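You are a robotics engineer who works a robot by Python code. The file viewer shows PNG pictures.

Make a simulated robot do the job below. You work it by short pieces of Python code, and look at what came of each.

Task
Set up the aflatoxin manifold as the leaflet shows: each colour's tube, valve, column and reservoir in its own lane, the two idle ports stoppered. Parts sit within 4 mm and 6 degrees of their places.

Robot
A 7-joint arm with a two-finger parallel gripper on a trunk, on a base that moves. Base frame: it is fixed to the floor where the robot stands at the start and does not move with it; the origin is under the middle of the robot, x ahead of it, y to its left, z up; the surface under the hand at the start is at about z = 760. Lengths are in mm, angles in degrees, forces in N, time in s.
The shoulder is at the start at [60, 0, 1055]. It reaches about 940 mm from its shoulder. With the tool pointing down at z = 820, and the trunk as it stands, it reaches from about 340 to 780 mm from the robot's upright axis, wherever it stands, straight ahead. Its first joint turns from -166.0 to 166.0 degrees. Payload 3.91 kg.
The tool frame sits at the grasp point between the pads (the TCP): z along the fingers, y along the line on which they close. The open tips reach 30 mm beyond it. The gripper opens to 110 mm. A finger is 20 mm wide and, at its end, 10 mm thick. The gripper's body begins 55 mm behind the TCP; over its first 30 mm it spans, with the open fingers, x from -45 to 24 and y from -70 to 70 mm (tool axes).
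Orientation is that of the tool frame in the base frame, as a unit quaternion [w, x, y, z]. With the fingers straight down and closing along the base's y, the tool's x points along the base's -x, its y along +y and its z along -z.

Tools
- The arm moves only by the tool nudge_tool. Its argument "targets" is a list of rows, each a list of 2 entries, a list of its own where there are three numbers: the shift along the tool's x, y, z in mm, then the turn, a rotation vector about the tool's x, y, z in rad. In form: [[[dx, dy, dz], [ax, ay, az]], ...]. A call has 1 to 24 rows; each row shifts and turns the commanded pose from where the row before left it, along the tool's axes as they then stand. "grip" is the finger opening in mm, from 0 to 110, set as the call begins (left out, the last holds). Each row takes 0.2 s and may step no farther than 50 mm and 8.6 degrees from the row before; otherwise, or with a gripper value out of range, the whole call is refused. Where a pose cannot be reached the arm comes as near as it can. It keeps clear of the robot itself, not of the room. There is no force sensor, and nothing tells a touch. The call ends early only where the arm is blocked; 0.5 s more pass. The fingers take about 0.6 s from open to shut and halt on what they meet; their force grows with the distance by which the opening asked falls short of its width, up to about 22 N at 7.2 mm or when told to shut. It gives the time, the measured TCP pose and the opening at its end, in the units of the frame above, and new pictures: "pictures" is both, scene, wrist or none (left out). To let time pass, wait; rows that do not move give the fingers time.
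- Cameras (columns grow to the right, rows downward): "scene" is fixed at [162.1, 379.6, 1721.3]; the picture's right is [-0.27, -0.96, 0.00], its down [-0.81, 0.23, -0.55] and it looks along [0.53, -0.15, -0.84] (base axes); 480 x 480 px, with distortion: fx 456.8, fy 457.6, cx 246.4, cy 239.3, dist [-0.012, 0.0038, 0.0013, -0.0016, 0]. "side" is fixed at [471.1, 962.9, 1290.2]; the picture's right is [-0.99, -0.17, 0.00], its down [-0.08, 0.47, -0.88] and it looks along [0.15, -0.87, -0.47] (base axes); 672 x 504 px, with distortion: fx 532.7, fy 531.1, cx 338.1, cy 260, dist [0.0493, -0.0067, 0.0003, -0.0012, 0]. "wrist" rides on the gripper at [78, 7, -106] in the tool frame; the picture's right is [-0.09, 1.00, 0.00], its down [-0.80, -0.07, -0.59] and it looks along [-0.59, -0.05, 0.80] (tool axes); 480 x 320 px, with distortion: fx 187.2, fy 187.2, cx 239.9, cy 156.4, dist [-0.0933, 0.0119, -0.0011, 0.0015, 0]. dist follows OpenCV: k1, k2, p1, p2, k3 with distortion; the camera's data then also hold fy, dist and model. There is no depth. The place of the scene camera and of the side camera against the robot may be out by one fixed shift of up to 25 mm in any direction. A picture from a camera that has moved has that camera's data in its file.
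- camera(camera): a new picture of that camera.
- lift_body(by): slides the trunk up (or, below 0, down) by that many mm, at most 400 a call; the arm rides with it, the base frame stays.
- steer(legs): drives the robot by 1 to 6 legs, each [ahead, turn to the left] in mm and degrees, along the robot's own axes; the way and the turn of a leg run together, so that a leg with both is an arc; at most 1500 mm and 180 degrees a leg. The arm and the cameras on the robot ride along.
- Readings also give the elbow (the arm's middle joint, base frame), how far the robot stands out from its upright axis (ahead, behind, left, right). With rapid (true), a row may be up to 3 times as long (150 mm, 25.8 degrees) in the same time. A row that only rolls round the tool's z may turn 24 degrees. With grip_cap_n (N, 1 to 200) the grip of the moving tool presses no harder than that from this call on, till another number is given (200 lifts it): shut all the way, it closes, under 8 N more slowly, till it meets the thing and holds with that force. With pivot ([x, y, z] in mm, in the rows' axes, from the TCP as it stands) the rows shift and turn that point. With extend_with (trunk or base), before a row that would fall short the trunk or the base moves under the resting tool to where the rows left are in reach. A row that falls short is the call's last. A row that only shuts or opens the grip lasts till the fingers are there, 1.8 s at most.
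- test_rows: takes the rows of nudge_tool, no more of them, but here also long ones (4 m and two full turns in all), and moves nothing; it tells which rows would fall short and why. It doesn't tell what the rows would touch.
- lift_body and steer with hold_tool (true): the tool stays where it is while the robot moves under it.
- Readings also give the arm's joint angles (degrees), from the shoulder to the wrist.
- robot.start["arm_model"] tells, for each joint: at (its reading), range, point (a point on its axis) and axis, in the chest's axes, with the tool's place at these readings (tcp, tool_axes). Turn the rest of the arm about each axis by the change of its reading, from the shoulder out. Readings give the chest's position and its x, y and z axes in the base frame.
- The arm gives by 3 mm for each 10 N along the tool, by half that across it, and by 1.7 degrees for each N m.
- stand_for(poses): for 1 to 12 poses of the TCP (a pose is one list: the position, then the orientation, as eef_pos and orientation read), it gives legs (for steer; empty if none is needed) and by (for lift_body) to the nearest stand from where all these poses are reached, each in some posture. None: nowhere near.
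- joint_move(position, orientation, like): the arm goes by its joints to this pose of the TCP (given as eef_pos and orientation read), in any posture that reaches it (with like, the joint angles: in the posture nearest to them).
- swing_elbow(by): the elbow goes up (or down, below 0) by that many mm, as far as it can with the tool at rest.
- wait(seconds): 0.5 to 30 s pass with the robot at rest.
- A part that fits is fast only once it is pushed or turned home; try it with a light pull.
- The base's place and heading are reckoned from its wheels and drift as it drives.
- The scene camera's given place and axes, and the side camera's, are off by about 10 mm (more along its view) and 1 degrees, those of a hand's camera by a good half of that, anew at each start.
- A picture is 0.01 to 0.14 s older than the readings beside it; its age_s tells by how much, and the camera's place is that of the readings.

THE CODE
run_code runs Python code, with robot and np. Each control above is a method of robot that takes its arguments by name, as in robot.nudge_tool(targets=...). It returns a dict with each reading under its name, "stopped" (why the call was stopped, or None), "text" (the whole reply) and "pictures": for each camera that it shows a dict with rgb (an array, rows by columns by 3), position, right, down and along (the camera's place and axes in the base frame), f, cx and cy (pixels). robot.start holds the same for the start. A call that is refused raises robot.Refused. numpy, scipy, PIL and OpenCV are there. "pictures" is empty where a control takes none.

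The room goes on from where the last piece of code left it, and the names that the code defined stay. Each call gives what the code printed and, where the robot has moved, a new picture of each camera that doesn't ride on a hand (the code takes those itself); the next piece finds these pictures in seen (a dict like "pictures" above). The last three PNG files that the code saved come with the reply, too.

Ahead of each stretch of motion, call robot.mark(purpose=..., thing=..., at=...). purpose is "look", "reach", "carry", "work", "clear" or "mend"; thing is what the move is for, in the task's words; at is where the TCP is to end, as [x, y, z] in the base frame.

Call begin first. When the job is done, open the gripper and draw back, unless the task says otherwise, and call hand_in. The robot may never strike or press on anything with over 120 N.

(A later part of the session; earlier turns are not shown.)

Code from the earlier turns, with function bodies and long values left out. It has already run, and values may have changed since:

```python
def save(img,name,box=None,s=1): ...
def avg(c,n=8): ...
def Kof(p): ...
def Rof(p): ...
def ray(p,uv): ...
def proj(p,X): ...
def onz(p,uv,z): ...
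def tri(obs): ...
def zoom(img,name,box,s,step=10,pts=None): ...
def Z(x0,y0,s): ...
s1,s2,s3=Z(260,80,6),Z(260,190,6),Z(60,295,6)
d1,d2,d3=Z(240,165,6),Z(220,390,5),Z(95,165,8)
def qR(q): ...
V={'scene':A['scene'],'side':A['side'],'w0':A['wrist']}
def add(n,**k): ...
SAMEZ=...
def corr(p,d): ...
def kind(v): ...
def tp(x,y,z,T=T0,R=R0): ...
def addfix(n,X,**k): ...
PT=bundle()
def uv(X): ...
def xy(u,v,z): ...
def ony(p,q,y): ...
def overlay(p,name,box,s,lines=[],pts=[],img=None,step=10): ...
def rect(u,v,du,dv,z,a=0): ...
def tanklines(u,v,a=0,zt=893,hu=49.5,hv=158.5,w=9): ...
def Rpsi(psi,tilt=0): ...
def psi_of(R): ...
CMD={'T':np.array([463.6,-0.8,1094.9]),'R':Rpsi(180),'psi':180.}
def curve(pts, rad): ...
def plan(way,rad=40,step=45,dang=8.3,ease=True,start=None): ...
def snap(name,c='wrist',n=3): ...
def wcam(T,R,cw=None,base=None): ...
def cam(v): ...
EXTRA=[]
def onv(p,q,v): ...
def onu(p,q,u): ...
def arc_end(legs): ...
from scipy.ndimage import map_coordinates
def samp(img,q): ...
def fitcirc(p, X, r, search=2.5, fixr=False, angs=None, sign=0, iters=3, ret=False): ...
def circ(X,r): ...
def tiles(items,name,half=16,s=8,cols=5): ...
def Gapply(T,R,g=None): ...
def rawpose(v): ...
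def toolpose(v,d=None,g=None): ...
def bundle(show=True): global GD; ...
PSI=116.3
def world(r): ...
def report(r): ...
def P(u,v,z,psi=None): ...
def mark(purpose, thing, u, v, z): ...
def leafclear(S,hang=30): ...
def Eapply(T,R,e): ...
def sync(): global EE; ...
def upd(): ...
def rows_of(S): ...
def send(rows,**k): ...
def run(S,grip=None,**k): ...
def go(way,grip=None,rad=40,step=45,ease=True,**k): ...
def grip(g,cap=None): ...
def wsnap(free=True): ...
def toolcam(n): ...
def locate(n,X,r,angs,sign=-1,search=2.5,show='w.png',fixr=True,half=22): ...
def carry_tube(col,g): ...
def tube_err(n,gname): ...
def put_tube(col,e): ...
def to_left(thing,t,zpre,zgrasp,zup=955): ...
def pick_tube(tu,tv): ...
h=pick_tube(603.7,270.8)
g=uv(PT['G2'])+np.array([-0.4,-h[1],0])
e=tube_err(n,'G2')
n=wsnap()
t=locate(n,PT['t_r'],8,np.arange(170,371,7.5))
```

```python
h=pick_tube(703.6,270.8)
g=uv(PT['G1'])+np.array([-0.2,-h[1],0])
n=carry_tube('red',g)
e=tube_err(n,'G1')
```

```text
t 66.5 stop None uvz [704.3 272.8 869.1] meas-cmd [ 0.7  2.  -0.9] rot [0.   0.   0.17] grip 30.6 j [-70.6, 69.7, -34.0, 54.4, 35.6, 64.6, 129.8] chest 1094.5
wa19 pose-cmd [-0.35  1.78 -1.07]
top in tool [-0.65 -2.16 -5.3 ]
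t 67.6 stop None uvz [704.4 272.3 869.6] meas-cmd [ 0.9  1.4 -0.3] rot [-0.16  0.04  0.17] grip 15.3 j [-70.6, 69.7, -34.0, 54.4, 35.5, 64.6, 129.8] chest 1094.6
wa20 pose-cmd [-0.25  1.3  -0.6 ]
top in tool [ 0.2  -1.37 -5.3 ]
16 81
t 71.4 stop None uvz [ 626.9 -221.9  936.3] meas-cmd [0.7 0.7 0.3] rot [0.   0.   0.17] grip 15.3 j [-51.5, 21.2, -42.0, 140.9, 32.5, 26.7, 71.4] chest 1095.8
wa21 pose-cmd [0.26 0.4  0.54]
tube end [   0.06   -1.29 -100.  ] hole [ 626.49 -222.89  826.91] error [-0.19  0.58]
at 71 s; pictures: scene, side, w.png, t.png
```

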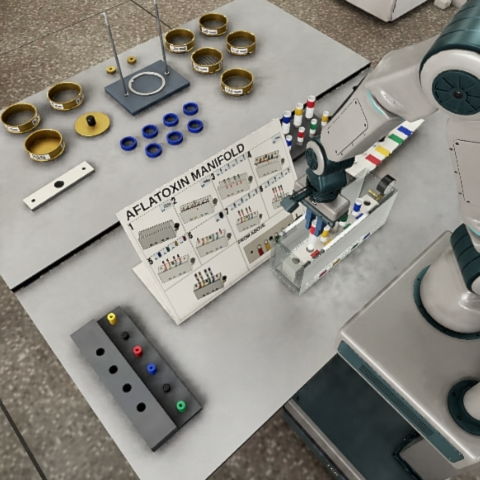

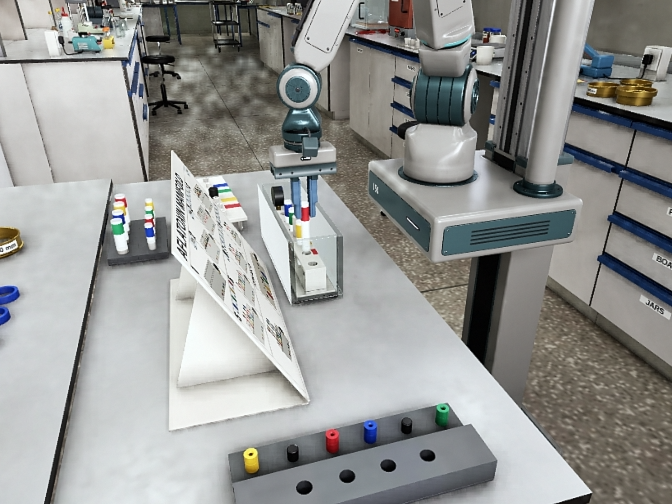

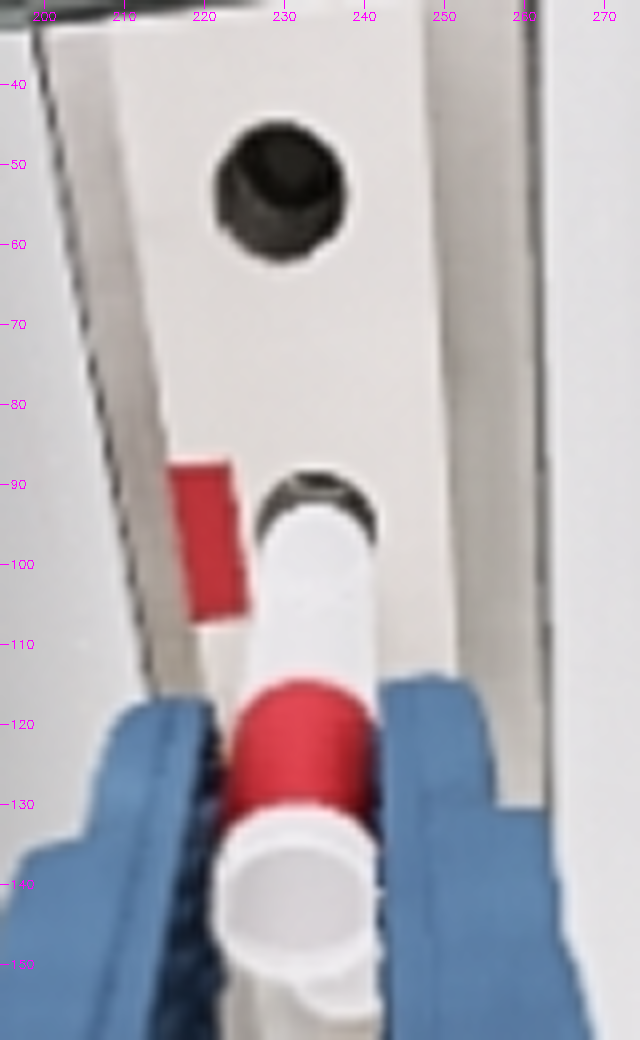

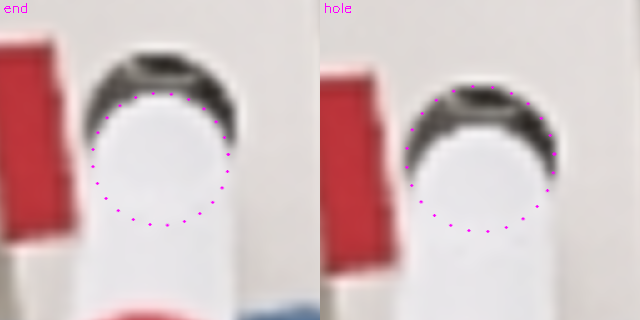

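```python
put_tube('red',(-0.1,0.4))
c=uv(CMD['T']); k=uv(PT['knob']); LY=4.45
way=[P(c[0],c[1],960),P(690,-500,965,PSI+3),P(k[0],k[1],930,PSI+LY),P(k[0],k[1],892,PSI+LY),P(k[0],k[1],876,PSI+LY)]
S=plan(way,rad=[45,80,35,5],step=45); print(len(S),leafclear(S))
mark('reach','lid',k[0],k[1],830); run(S,grip=None)
n=wsnap(); snap('scenea23','scene'); snap('sidea23','side')
overlay(cam(n),'w.png',(130,0,340,190),6,[circ(PT['knob'],11)],pts=[PT['lm_'+c] for c in 'rygb'])
zoom(V['scenea23']['rgb'],'s.png',(262,160,408,302),7)
```

```text
t 73.5 stop None uvz [ 626.5 -220.9  880.4] meas-cmd [ 0.3  1.3 -0.6] rot [0.   0.   0.17] grip 15.3 j [-37.9, 29.1, -26.7, 141.4, 46.6, 17.5, 58.4] chest 1095.9
wa22 pose-cmd [ 0.25  0.47 -0.1 ]
top in tool [ 0.04 -1.23 -5.3 ]
t 74.1 stop None uvz [ 626.4 -221.   880.3] meas-cmd [ 0.3  1.2 -0.7] rot [0.   0.   0.17] grip 30.4 j [-37.8, 29.0, -26.6, 141.4, 46.6, 17.5, 58.4] chest 1095.8
14 91
t 77.6 stop None uvz [ 762.3 -661.2  875.5] meas-cmd [ 0.8 -0.9 -0.5] rot [-0.19  0.29  0.09] grip 30.4 j [16.3, 54.8, -35.3, 89.1, 38.4, 48.8, 19.0] chest 1095.0
wa23 pose-cmd [ 0.9  -0.61 -0.61]
at 78 s; pictures: scene, side, w2.png, w.png, s.png
```

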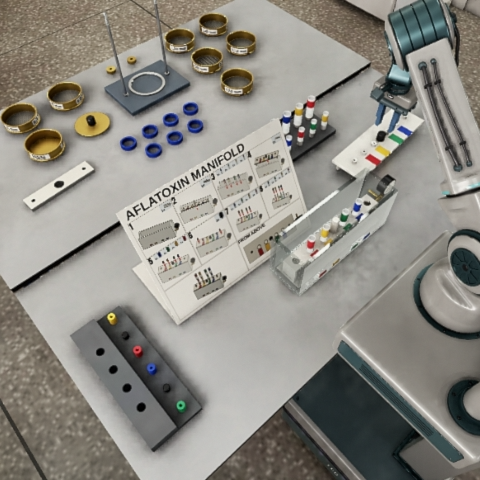

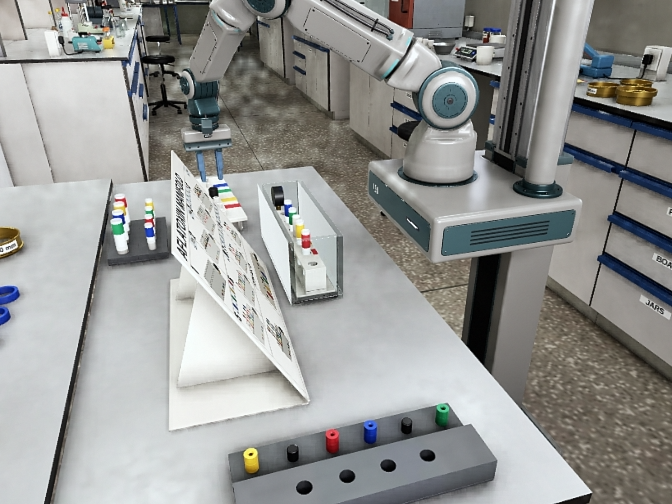

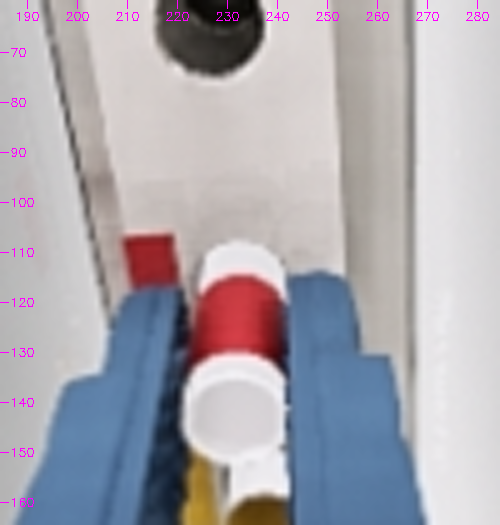

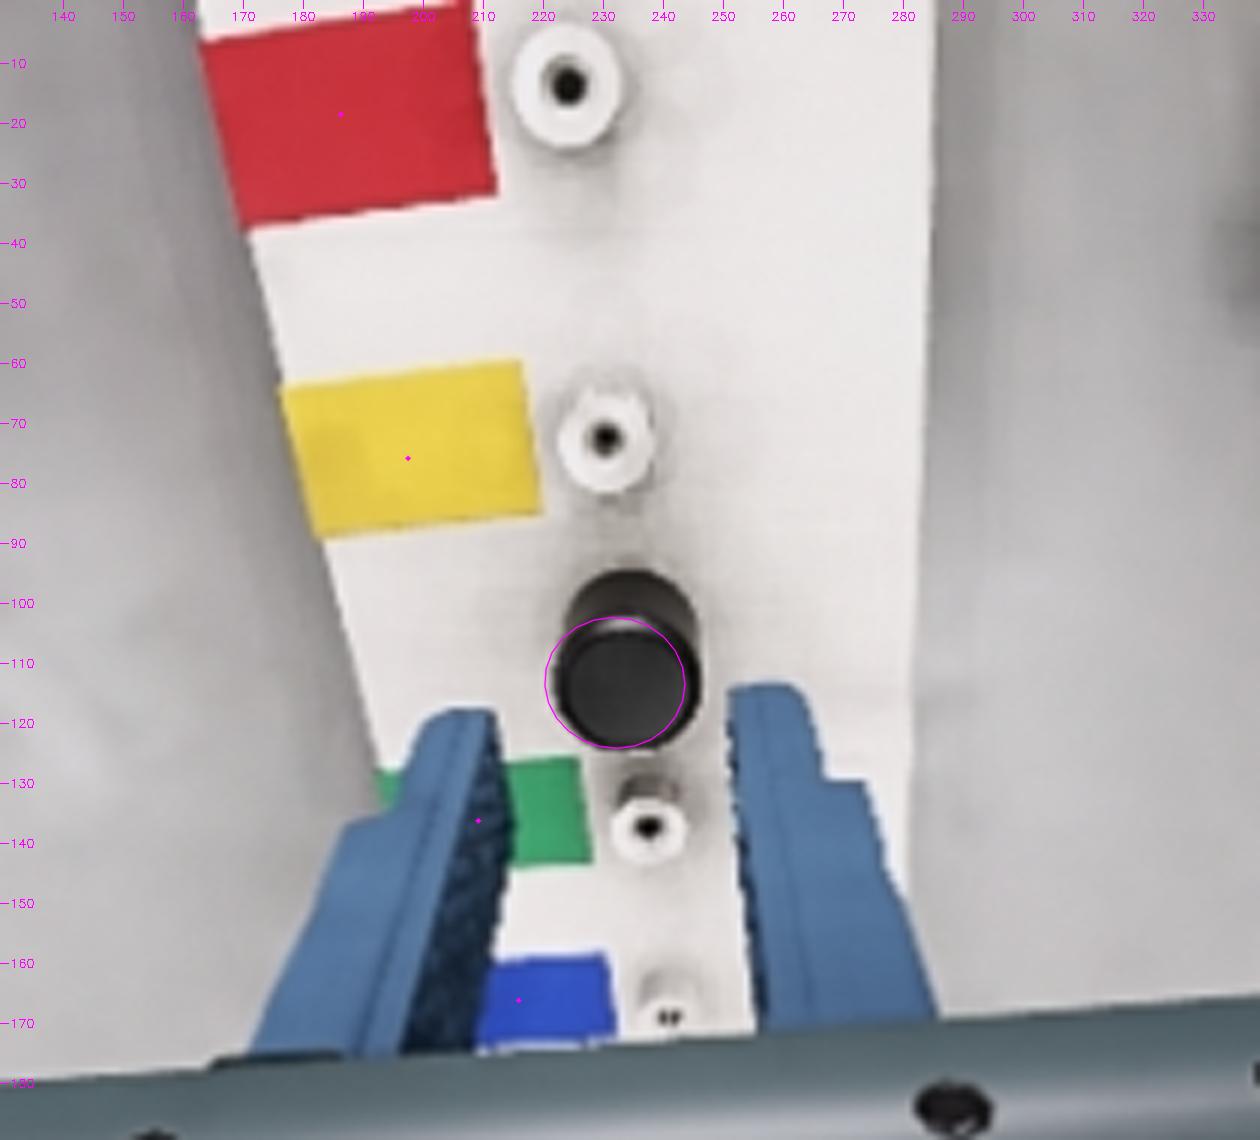

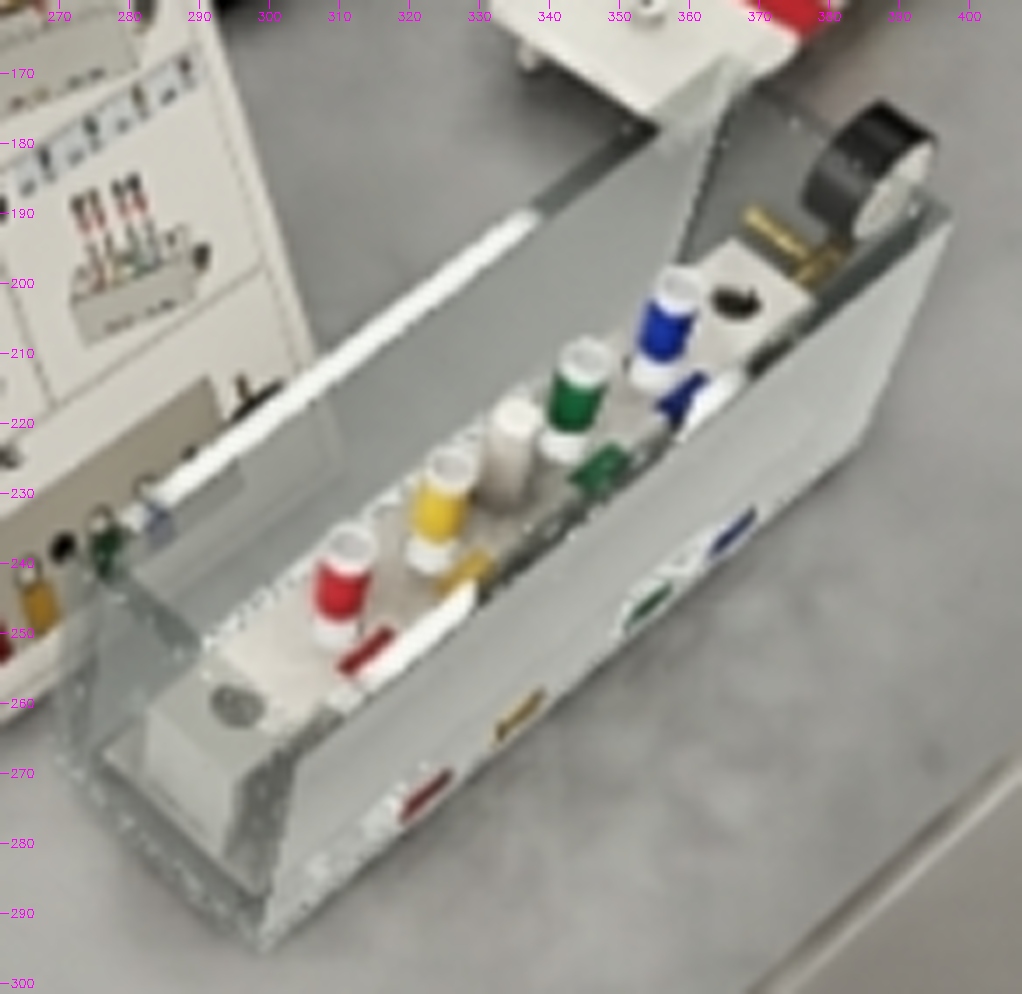

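```python
def blob(p,q,rad=3.5,it=3):
    # centroid of a dark spot near pixel q
    g=p['rgb'].astype(float).max(2); q=np.array(q,float)
    for i in range(it):
        d=np.arange(-rad,rad+.01,.25); xx,yy=np.meshgrid(d,d); m=xx**2+yy**2<=rad**2
        I=map_coordinates(g,[q[1]+yy,q[0]+xx],order=3); lo,hi=I[m].min(),np.percentile(I[m],90)
        w=np.clip(lo+0.7*(hi-lo)-I,0,None)*m; q=q+np.array([(w*xx).sum(),(w*yy).sum()])/w.sum()
    return q
a=Z(130,0,6); p=cam('wa23')
for c,qs,qw in [('r',(626,430),(569,85)),('y',(681,381),(606,438)),('b',(819,258),(670,1017))]:
    q1=blob(V['scene'],s1(*qs),1.6); q2=blob(p,a(*qw),4.5 if c!='b' else 3); print(c,q1-s1(*qs),q2-a(*qw)); add('lp_'+c,scene=q1,wa23=q2)
SAMEZ.append(['lp_r','lp_y','lp_b'])
X,r_=fitcirc(p,onz(p,a(627,688),820.3),11.5,search=2,angs=np.arange(165,376,7.5),sign=1); print('knob',uv(X),r_); add('knob',wa23=proj(p,X)[0])
C=[onz(p,a(*q),797.8) for q in [(281,388),(521,361),(541,513),(317,539)]]; print([uv(c) for c in C]); add('lm_y',wa23=proj(p,np.mean(C,0))[0])
EXTRA.append(lambda g:[(np.linalg.norm(g('v_y')-g('v_g'))-250)/0.5])
bundle()
for n in ['knob','lp_r','lp_y','lp_b','lm_r','lm_y','lm_g','lm_b','G0','G5','rim_fl','rim_fr','ft_fl','ft_nr','ft_nl','ft_fr','v_g','v_y','t_g','c_b','c_y','R_r']: print(n,uv(PT[n]).round(1),end='; ')
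upd(); p=cam('wa23'); print('\n',uv(toolpose('wa23')[0]),uv(CMD['T']),CMD['psi'])
z=PT['lp_r'][2]; L=np.array([uv(onz(p,blob(p,a(*q),4),z)) for q in [(569,85),(606,438),(648,827),(670,1017)]]); print(L, np.degrees(np.polyfit(-L[:,1],L[:,0],1)[0]))
zl=PT['lm_y'][2]
for E_ in ([(202,42),(242,231),(281,388),(317,539),(377,770)],[(935,20),(927,350),(913,680),(908,860)]):
    E_=np.array([uv(onz(p,a(*q),zl)) for q in E_]); f=np.polyfit(-E_[:,1],E_[:,0],1); print('edge',np.degrees(f[0]),np.polyval(f,-uv(PT['knob'])[1]))
sc=cam('scene'); print([uv(onz(sc,s1(*q),zl)) for q in [(430,487),(818,150),(986,242)]],[uv(onz(sc,s1(*q),z)) for q in [(568,483),(870,213)]])
print('leg',uv(onz(sc,s1(468,533),762)), uv(onz(cam('side'),d3(1160,515),762)), uv(onz(cam('side'),d3(1219,420),zl)),uv(onv(cam('side'),d3(1219,440),-505)))
```

```text
r [-0.19 -0.2 ] [-0.04  0.13]
y [ 0.78 -0.07] [0.06 0.19]
b [-0.08  0.16] [-0.03  0.12]
knob [ 763.49 -660.4   820.3 ] 11.78336649066307
[array([ 709.89, -619.19,  797.8 ]), array([ 747.79, -616.47,  797.8 ]), array([ 749.35, -639.72,  797.8 ]), array([ 711.56, -643.04,  797.8 ])]
scene rms 0.27 [('ft_nl', array([1.4, 0.6]))] 
scene9 rms 0.11 [] 
side rms 0.2 [] 
side9 rms 0.07 [] 
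sidea0 rms 0.69 [((10.0, 17.0, 30.0), array([ 0.4, -1.1]))] 
w0 rms 0.34 [((-10.0, -55.0, 30.0), array([0.4, 1. ])), ((-10.0, 55.0, 30.0), array([-1.4,  0.8]))] [ 0.37  0.43  0.24  0.02 -0.02 -0.02]
w1 rms 0.38 [((10.0, -20.0, 30.0), array([ 0.2, -1. ])), ((-10.0, -20.0, 30.0), array([0.8, 1.6])), ((10.0, 20.0, 30.0), array([-0.9, -0.5]))] [-0.59 -0.3  -0.49 -0.08  0.08 -0.05]
w5 rms 0.11 [] [ 0.25 -0.18  0.38 -0.02 -0.04  0.05]
w8 rms 0.05 [] [-0.06  0.07 -0.25  0.02  0.01  0.02]
wa0 rms 0.1 [] [ 0.3   0.4  -0.17 -0.01 -0.05 -0.03]
wa1 rms 0.15 [] [-0.15 -0.21  0.29 -0.06 -0.    0.03]
wa23 rms 0.06 [] [-0.14 -0.17 -0.02 -0.    0.01 -0.01]
{'scene': array([11.24, 10.53, -5.07, -0.68,  0.12,  0.25]), 'side': array([ 18.28,  -0.48, -15.03,  -0.33,  -0.23,  -0.36]), 'wrist': array([ 4.99,  6.74,  2.36,  0.08, -0.42, -0.25])} [-0.37  4.14  3.09  0.09]
knob [ 762.4 -660.5  820.1]; lp_r [ 756.4 -581.   805.9]; lp_y [ 759.8 -626.6  805.8]; lp_b [ 768.9 -741.   805.8]; lm_r [ 725.1 -582.6  798. ]; lm_y [ 728.8 -629.5  798.1]; lm_g [ 733.6 -697.2  798. ]; lm_b [ 737.6 -742.1  798.1]; G0 [ 626.2 -178.1  826.8]; G5 [ 627.6 -429.3  826.8]; rim_fl [ 676.3 -144.7  891.6]; rim_fr [ 676.  -464.1  891.7]; ft_fl [ 662.9 -162.8  760.2]; ft_nr [ 591.4 -442.3  760.2]; ft_nl [ 591.1 -162.9  760.2]; ft_fr [ 662.4 -442.8  760.2]; v_g [553.7 211.2 801.2]; v_y [803.2 211.4 801.2]; t_g [753.1 270.3 864.7]; c_b [ 916.4 -441.8  833.5]; c_y [ 916.2 -591.3  833.5]; R_r [ 975.9 -591.1  850.8]; 
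 [ 761.67 -660.9   875.19] [ 760.97 -660.2   875.82] 120.73292322373413
[[ 756.4  -581.02  805.86]
 [ 759.89 -626.52  805.86]
 [ 765.28 -694.86  805.86]
 [ 769.37 -743.93  805.86]] 4.5536431516967815
edge 4.385354350430872 712.1908895218887
edge 4.49066867361411 812.3072530253838
[array([ 796.87, -492.44,  798.07]), array([ 823.2 , -813.8 ,  798.07]), array([ 725.45, -821.4 ,  798.07])] [array([ 752.47, -535.02,  805.86]), array([ 772.55, -786.34,  805.86])]
leg [ 784.59 -513.66  762.  ] [ 719.58 -516.91  762.  ] [ 701.49 -499.21  798.07] [ 701.37 -505.    789.21]
at 78 s; pictures: none, as the robot has not moved
```

```python
k=uv(PT['knob'])
mark('reach','lid',k[0],k[1],831)
run([P(k[0]-0.3,k[1],z,PSI+LY) for z in (871,862,848,836,831)],grip=40)
n=wsnap(); zoom(V[n]['rgb'],'w.png',(130,0,340,190),5)
def knob_in_tool(n,z):
    X,r_=fitcirc(toolcam(n),[0,0,z],11.7,search=2.5,angs=np.arange(215,326,5),sign=1,fixr=True); return uv(X)
print('knob',knob_in_tool(n,-11))
grip(0,cap=200)
n=wsnap(False); print('knob',knob_in_tool(n,-11)); zoom(V[n]['rgb'],'w2.png',(130,0,340,190),5)
```

```text
t 78.9 stop None uvz [ 763.1 -660.8  831.6] meas-cmd [ 0.9 -0.3  0.6] rot [-0.19  0.29  0.06] grip 40.4 j [17.9, 59.0, -32.6, 88.2, 40.3, 45.0, 18.0] chest 1095.0
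wa24 pose-cmd [ 0.71 -0.31  0.45]
knob [ -0.36   0.31 -11.  ]
t 79.5 stop None uvz [ 762.8 -660.9  831.4] meas-cmd [ 0.5 -0.4  0.3] rot [-0.19  0.29  0.05] grip 23.4 j [18.0, 59.0, -32.6, 88.2, 40.3, 45.0, 18.0] chest 1095.0
wa25 pose-cmd [ 0.48 -0.36  0.25]
knob [ -0.02   0.26 -11.  ]
at 80 s; pictures: scene, side, w.png, w2.png
```

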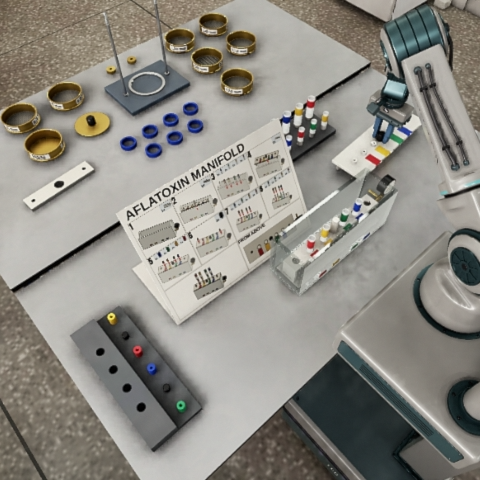

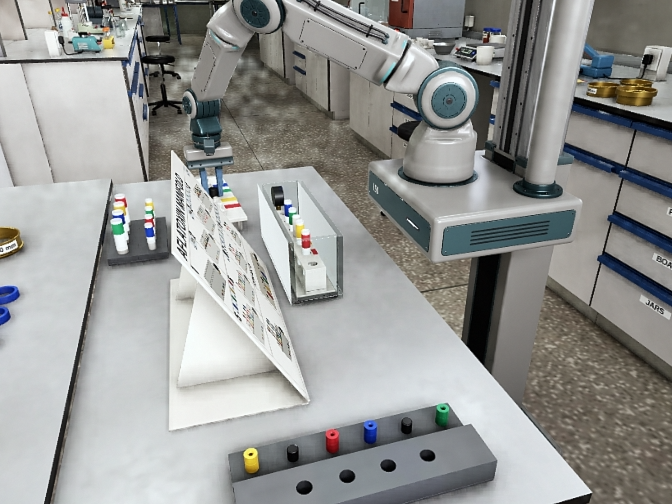

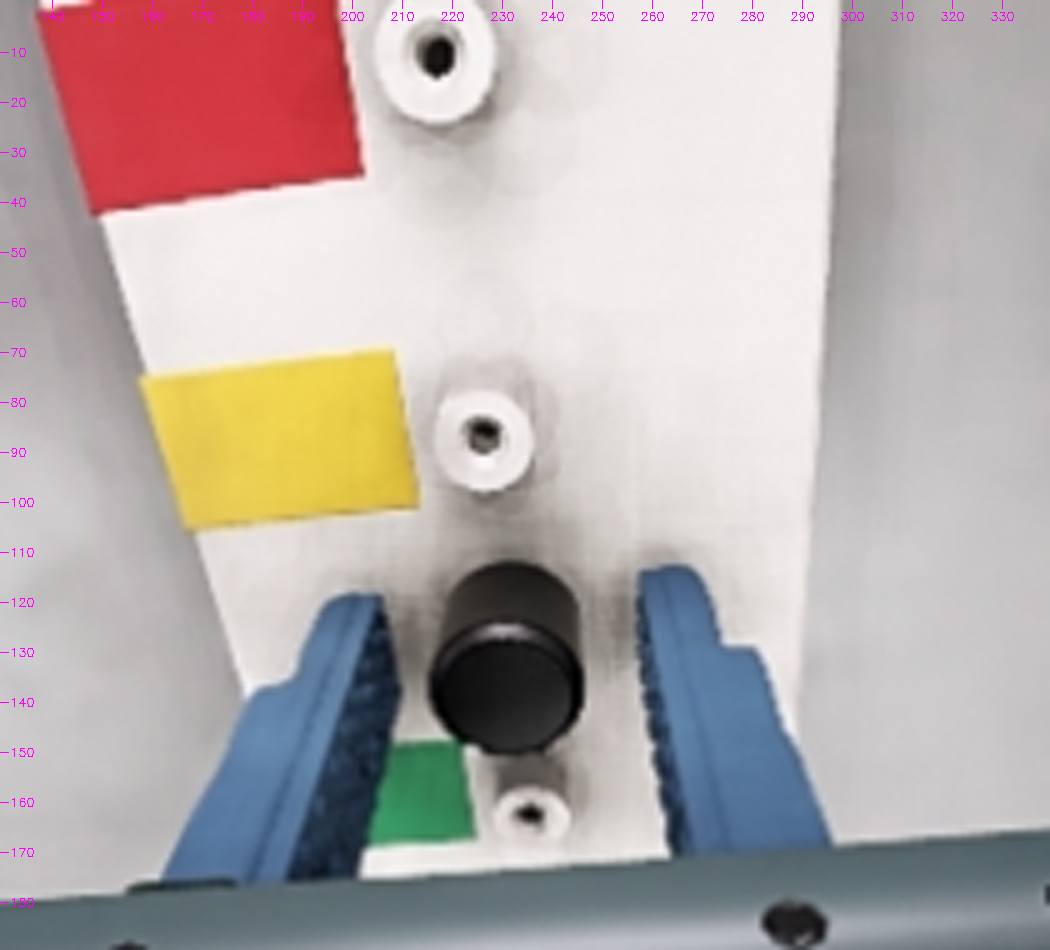

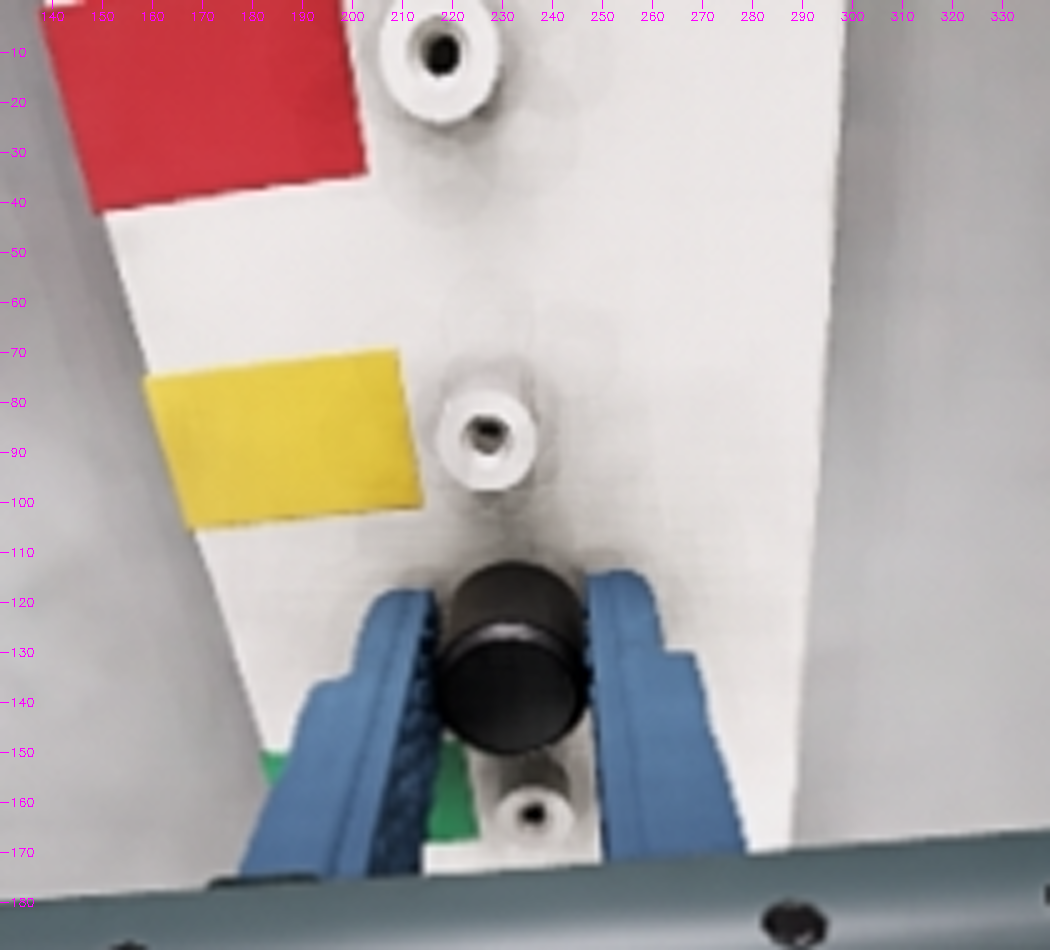

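```python
print('gauge top',uv(onv(cam('side'),(277,186),-500)))
c=uv(CMD['T']); LU,LV=626.9,-303.5
way=[P(c[0],c[1],992,PSI+LY),P(LU,LV,992),P(LU,LV,977),P(LU,LV,973)]
S=plan(way,rad=[45,25,2],step=36); print(len(S),np.array([uv(s[:3]) for s in S]).round(0).tolist())
mark('carry','lid',LU,LV,934); run(S)
n=wsnap(); snap('sidea26','side'); snap('scenea26','scene')
print('knob',knob_in_tool(n,-11))
overlay(cam(n),'w.png',(60,0,480,190),3,tanklines(626.9,-303.3,zt=891.7),step=20)
zoom(V['sidea26']['rgb'],'d.png',(245,140,360,270),8)
zoom(V['scenea26']['rgb'],'s.png',(262,140,418,302),6)
```

```text
gauge top [ 625.32 -500.    866.69]
16 [[762.0, -660.0, 853.0], [762.0, -660.0, 888.0], [762.0, -660.0, 924.0], [762.0, -659.0, 960.0], [755.0, -641.0, 988.0], [742.0, -608.0, 992.0], [730.0, -574.0, 992.0], [717.0, -541.0, 992.0], [704.0, -507.0, 992.0], [692.0, -474.0, 992.0], [679.0, -441.0, 992.0], [666.0, -407.0, 992.0], [653.0, -374.0, 992.0], [641.0, -340.0, 992.0], [628.0, -307.0, 989.0], [627.0, -304.0, 973.0]]
t 83.2 stop None uvz [ 628.1 -302.1  973.5] meas-cmd [1.2 1.4 0.5] rot [ 0.06 -0.1   0.14] grip 23.4 j [-45.9, 14.5, -51.2, 140.7, 21.8, 31.9, 66.3] chest 1095.2
wa26 pose-cmd [0.74 1.14 0.59]
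knob [  0.03   0.33 -11.  ]
at 83 s; pictures: scene, side, w.png, d.png, s.png
```

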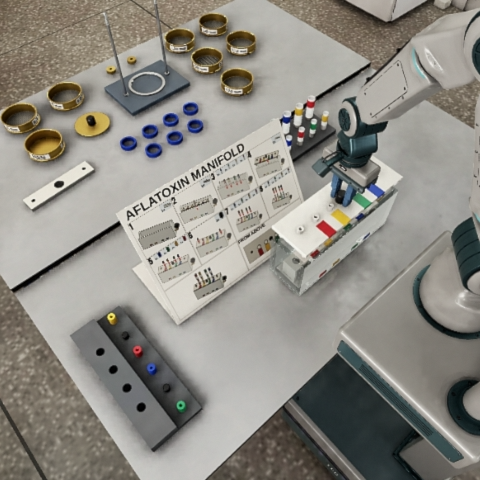

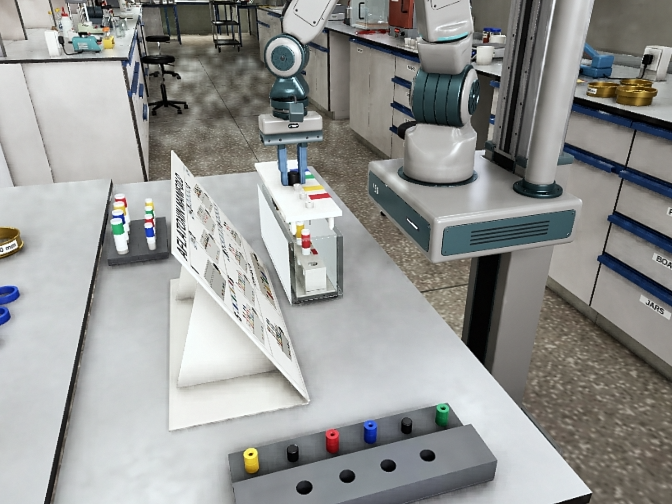

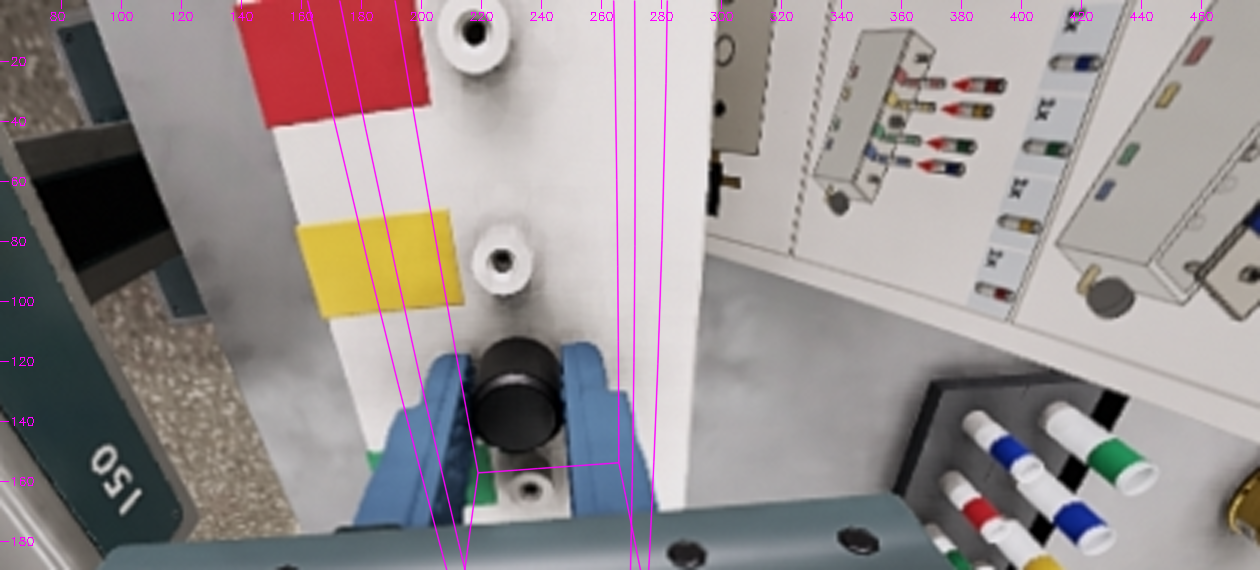

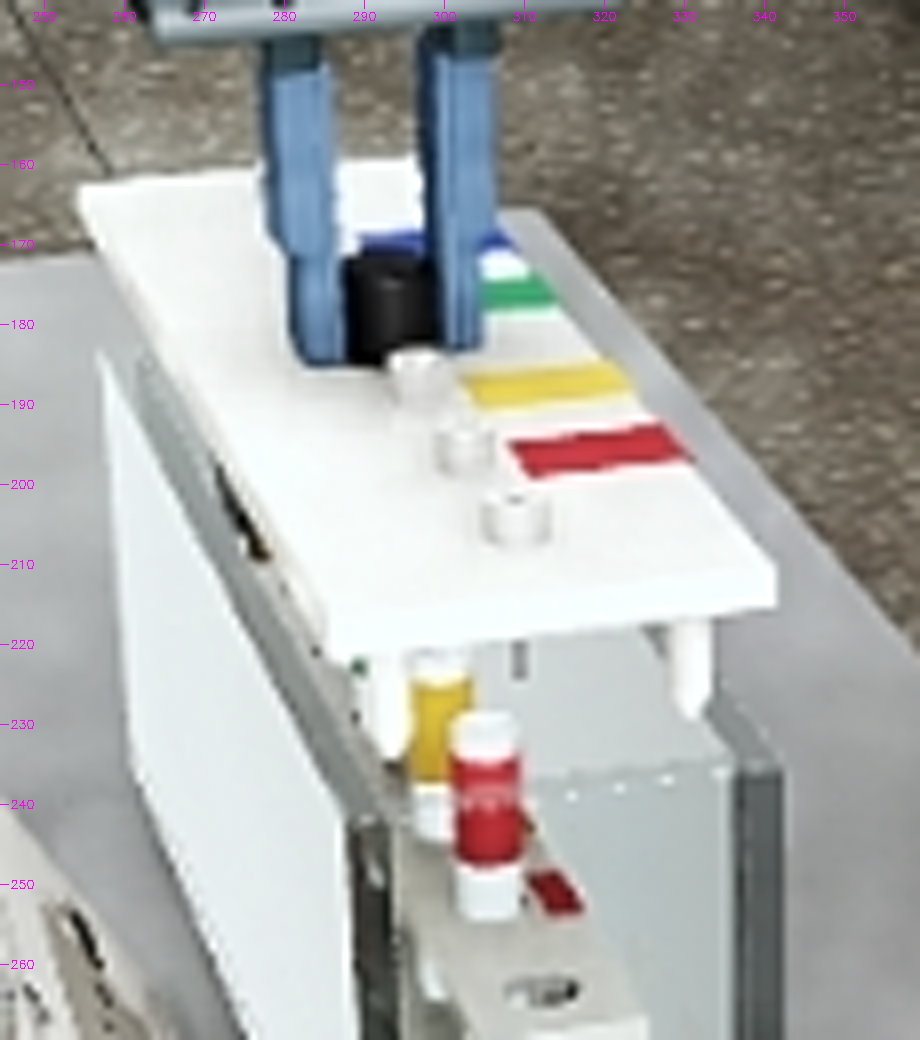

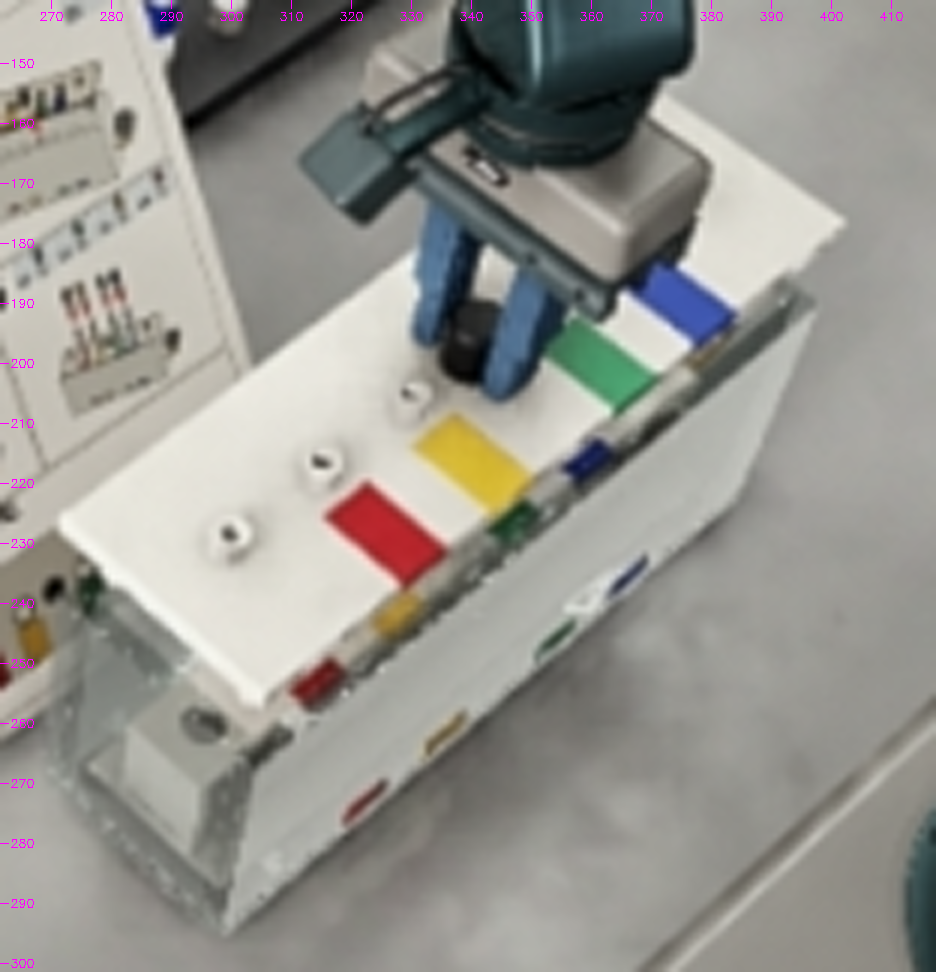

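```python
a=Z(245,140,8); b=Z(262,140,6); sd=cam('sidea26'); sc=cam('scenea26')
for q in [a(392,761),a(692,720)]: print('leg',uv(onv(sd,q,-161)))
for q in [a(332,622),a(776,568),a(332,660),a(776,605)]: print('lid corner',uv(onv(sd,q,-143)))
print('rim',[uv(onv(sd,q,-144)) for q in [a(338,826),a(783,768),a(735,770)]])
print([uv(onz(sc,b(*q),940.5)) for q in [(262,697),(59,519),(846,222)]])
print([uv(onz(sc,blob(sc,b(*q),1.6),948.3)) for q in [(229,535),(321,462),(409,394)]])
print('rim',uv(onz(sc,b(815,300),891.7)), uv(onv(sc,b(228,937),-144)))
```

```text
leg [ 662.22 -161.    898.51]
leg [ 593.59 -161.    898.93]
lid corner [ 677.34 -143.    941.1 ]
lid corner [ 579.52 -143.    941.09]
lid corner [ 677.79 -143.    932.43]
lid corner [ 579.53 -143.    932.4 ]
rim [array([ 678.27, -144.  ,  892.9 ]), array([ 577.62, -144.  ,  892.43]), array([ 588.75, -144.  ,  893.53])]
[array([ 579.01, -142.63,  940.5 ]), array([ 677.23, -142.23,  940.5 ]), array([ 578.8 , -460.02,  940.5 ])]
[array([ 629.57, -177.41,  948.3 ]), array([ 629.85, -223.39,  948.3 ]), array([ 630.28, -268.69,  948.3 ])]
rim [ 579.42 -463.41  891.7 ] [ 573.21 -144.    771.12]
at 83 s; pictures: none, as the robot has not moved
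```

```python
LU,LV=626.7,-305.0
run([P(LU,LV,z) for z in (970,966,961,954,946,939,935,933)])
n=wsnap(False); snap('sidea27','side'); snap('scenea27','scene')
print('knob',knob_in_tool(n,-11))
zoom(V['sidea27']['rgb'],'d.png',(245,150,360,270),8)
zoom(V['scenea27']['rgb'],'s.png',(262,140,418,302),6)
```

```text
t 85.1 stop None uvz [ 628.  -304.4  935.1] meas-cmd [1.3 0.6 2.1] rot [ 0.51  0.05 -0.01] grip 23.3 j [-36.0, 20.5, -41.8, 142.1, 33.1, 26.2, 55.2] chest 1094.6
wa27 pose-cmd [0.72 0.35 2.65]
knob [  0.3    0.55 -11.  ]
at 85 s; pictures: scene, side, d.png, s.png
```

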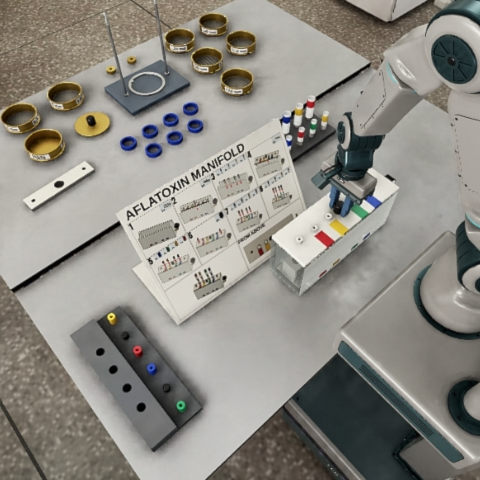

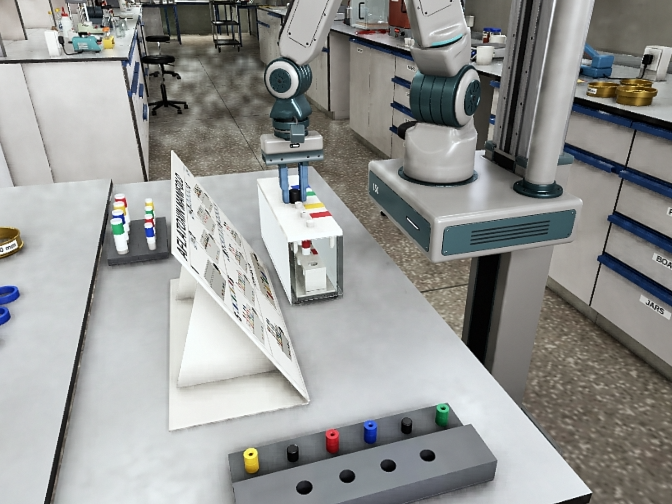

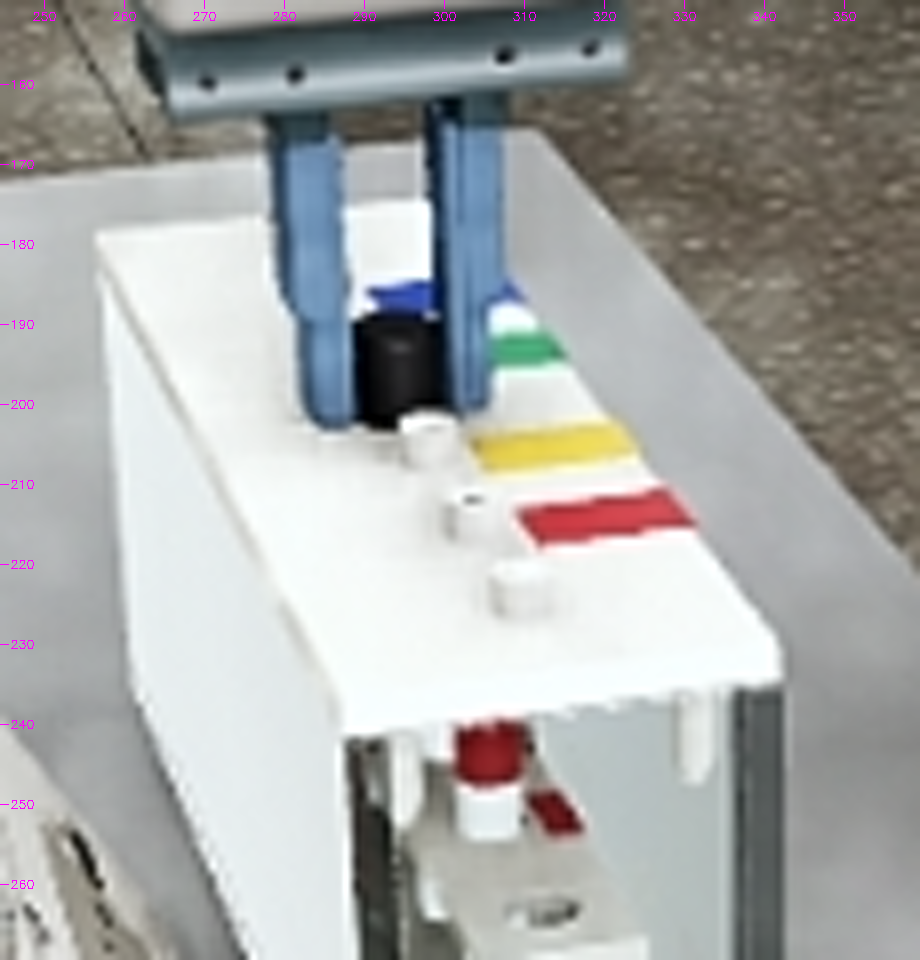

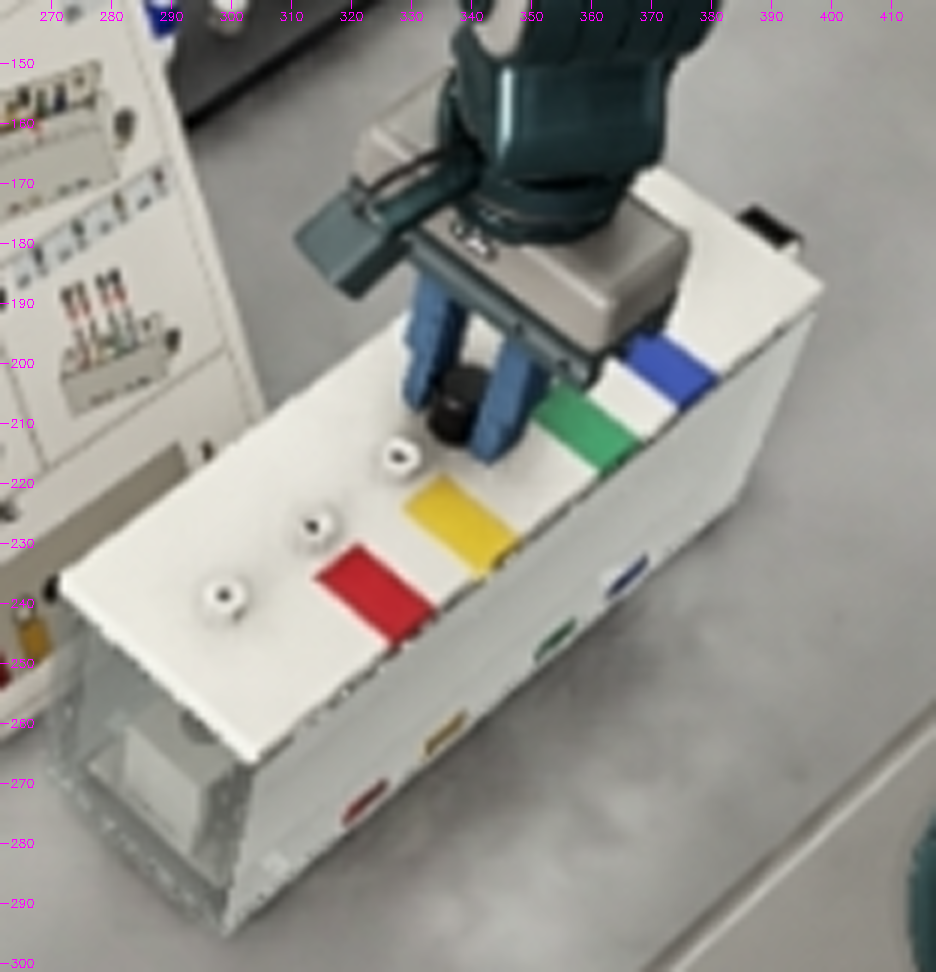

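```python
mark('clear','lid',LU,LV,985)
grip(36)
n=wsnap(); snap('sidea28','side'); snap('scenea28','scene')
print('knob',knob_in_tool(n,-10))
zoom(V[n]['rgb'],'w.png',(130,0,340,190),5)
zoom(V['sidea28']['rgb'],'d.png',(245,150,360,270),8)
sc=cam('scenea28')
print([uv(onz(sc,b(*q),902)) for q in [(254,757),(60,578),(823,287)]])
print([uv(onz(sc,blob(sc,b(*q),1.6),910)) for q in [(224,595),(312,526),(399,457)]])
```

```text
t 85.6 stop None uvz [ 626.9 -304.   935.2] meas-cmd [0.2 1.  2.2] rot [0.1  0.06 0.14] grip 35.1 j [-36.5, 20.7, -42.0, 142.1, 32.8, 26.0, 55.7] chest 1094.4
wa28 pose-cmd [0.18 0.49 1.69]
knob [ -0.05   0.44 -10.  ]
[array([ 577.76, -143.3 ,  902.  ]), array([ 676.79, -144.75,  902.  ]), array([ 577.92, -461.97,  902.  ])]
[array([ 628.86, -178.97,  910.  ]), array([ 628.65, -224.52,  910.  ]), array([ 628.88, -271.25,  910.  ])]
at 86 s; pictures: scene, side, w.png, d.png
```

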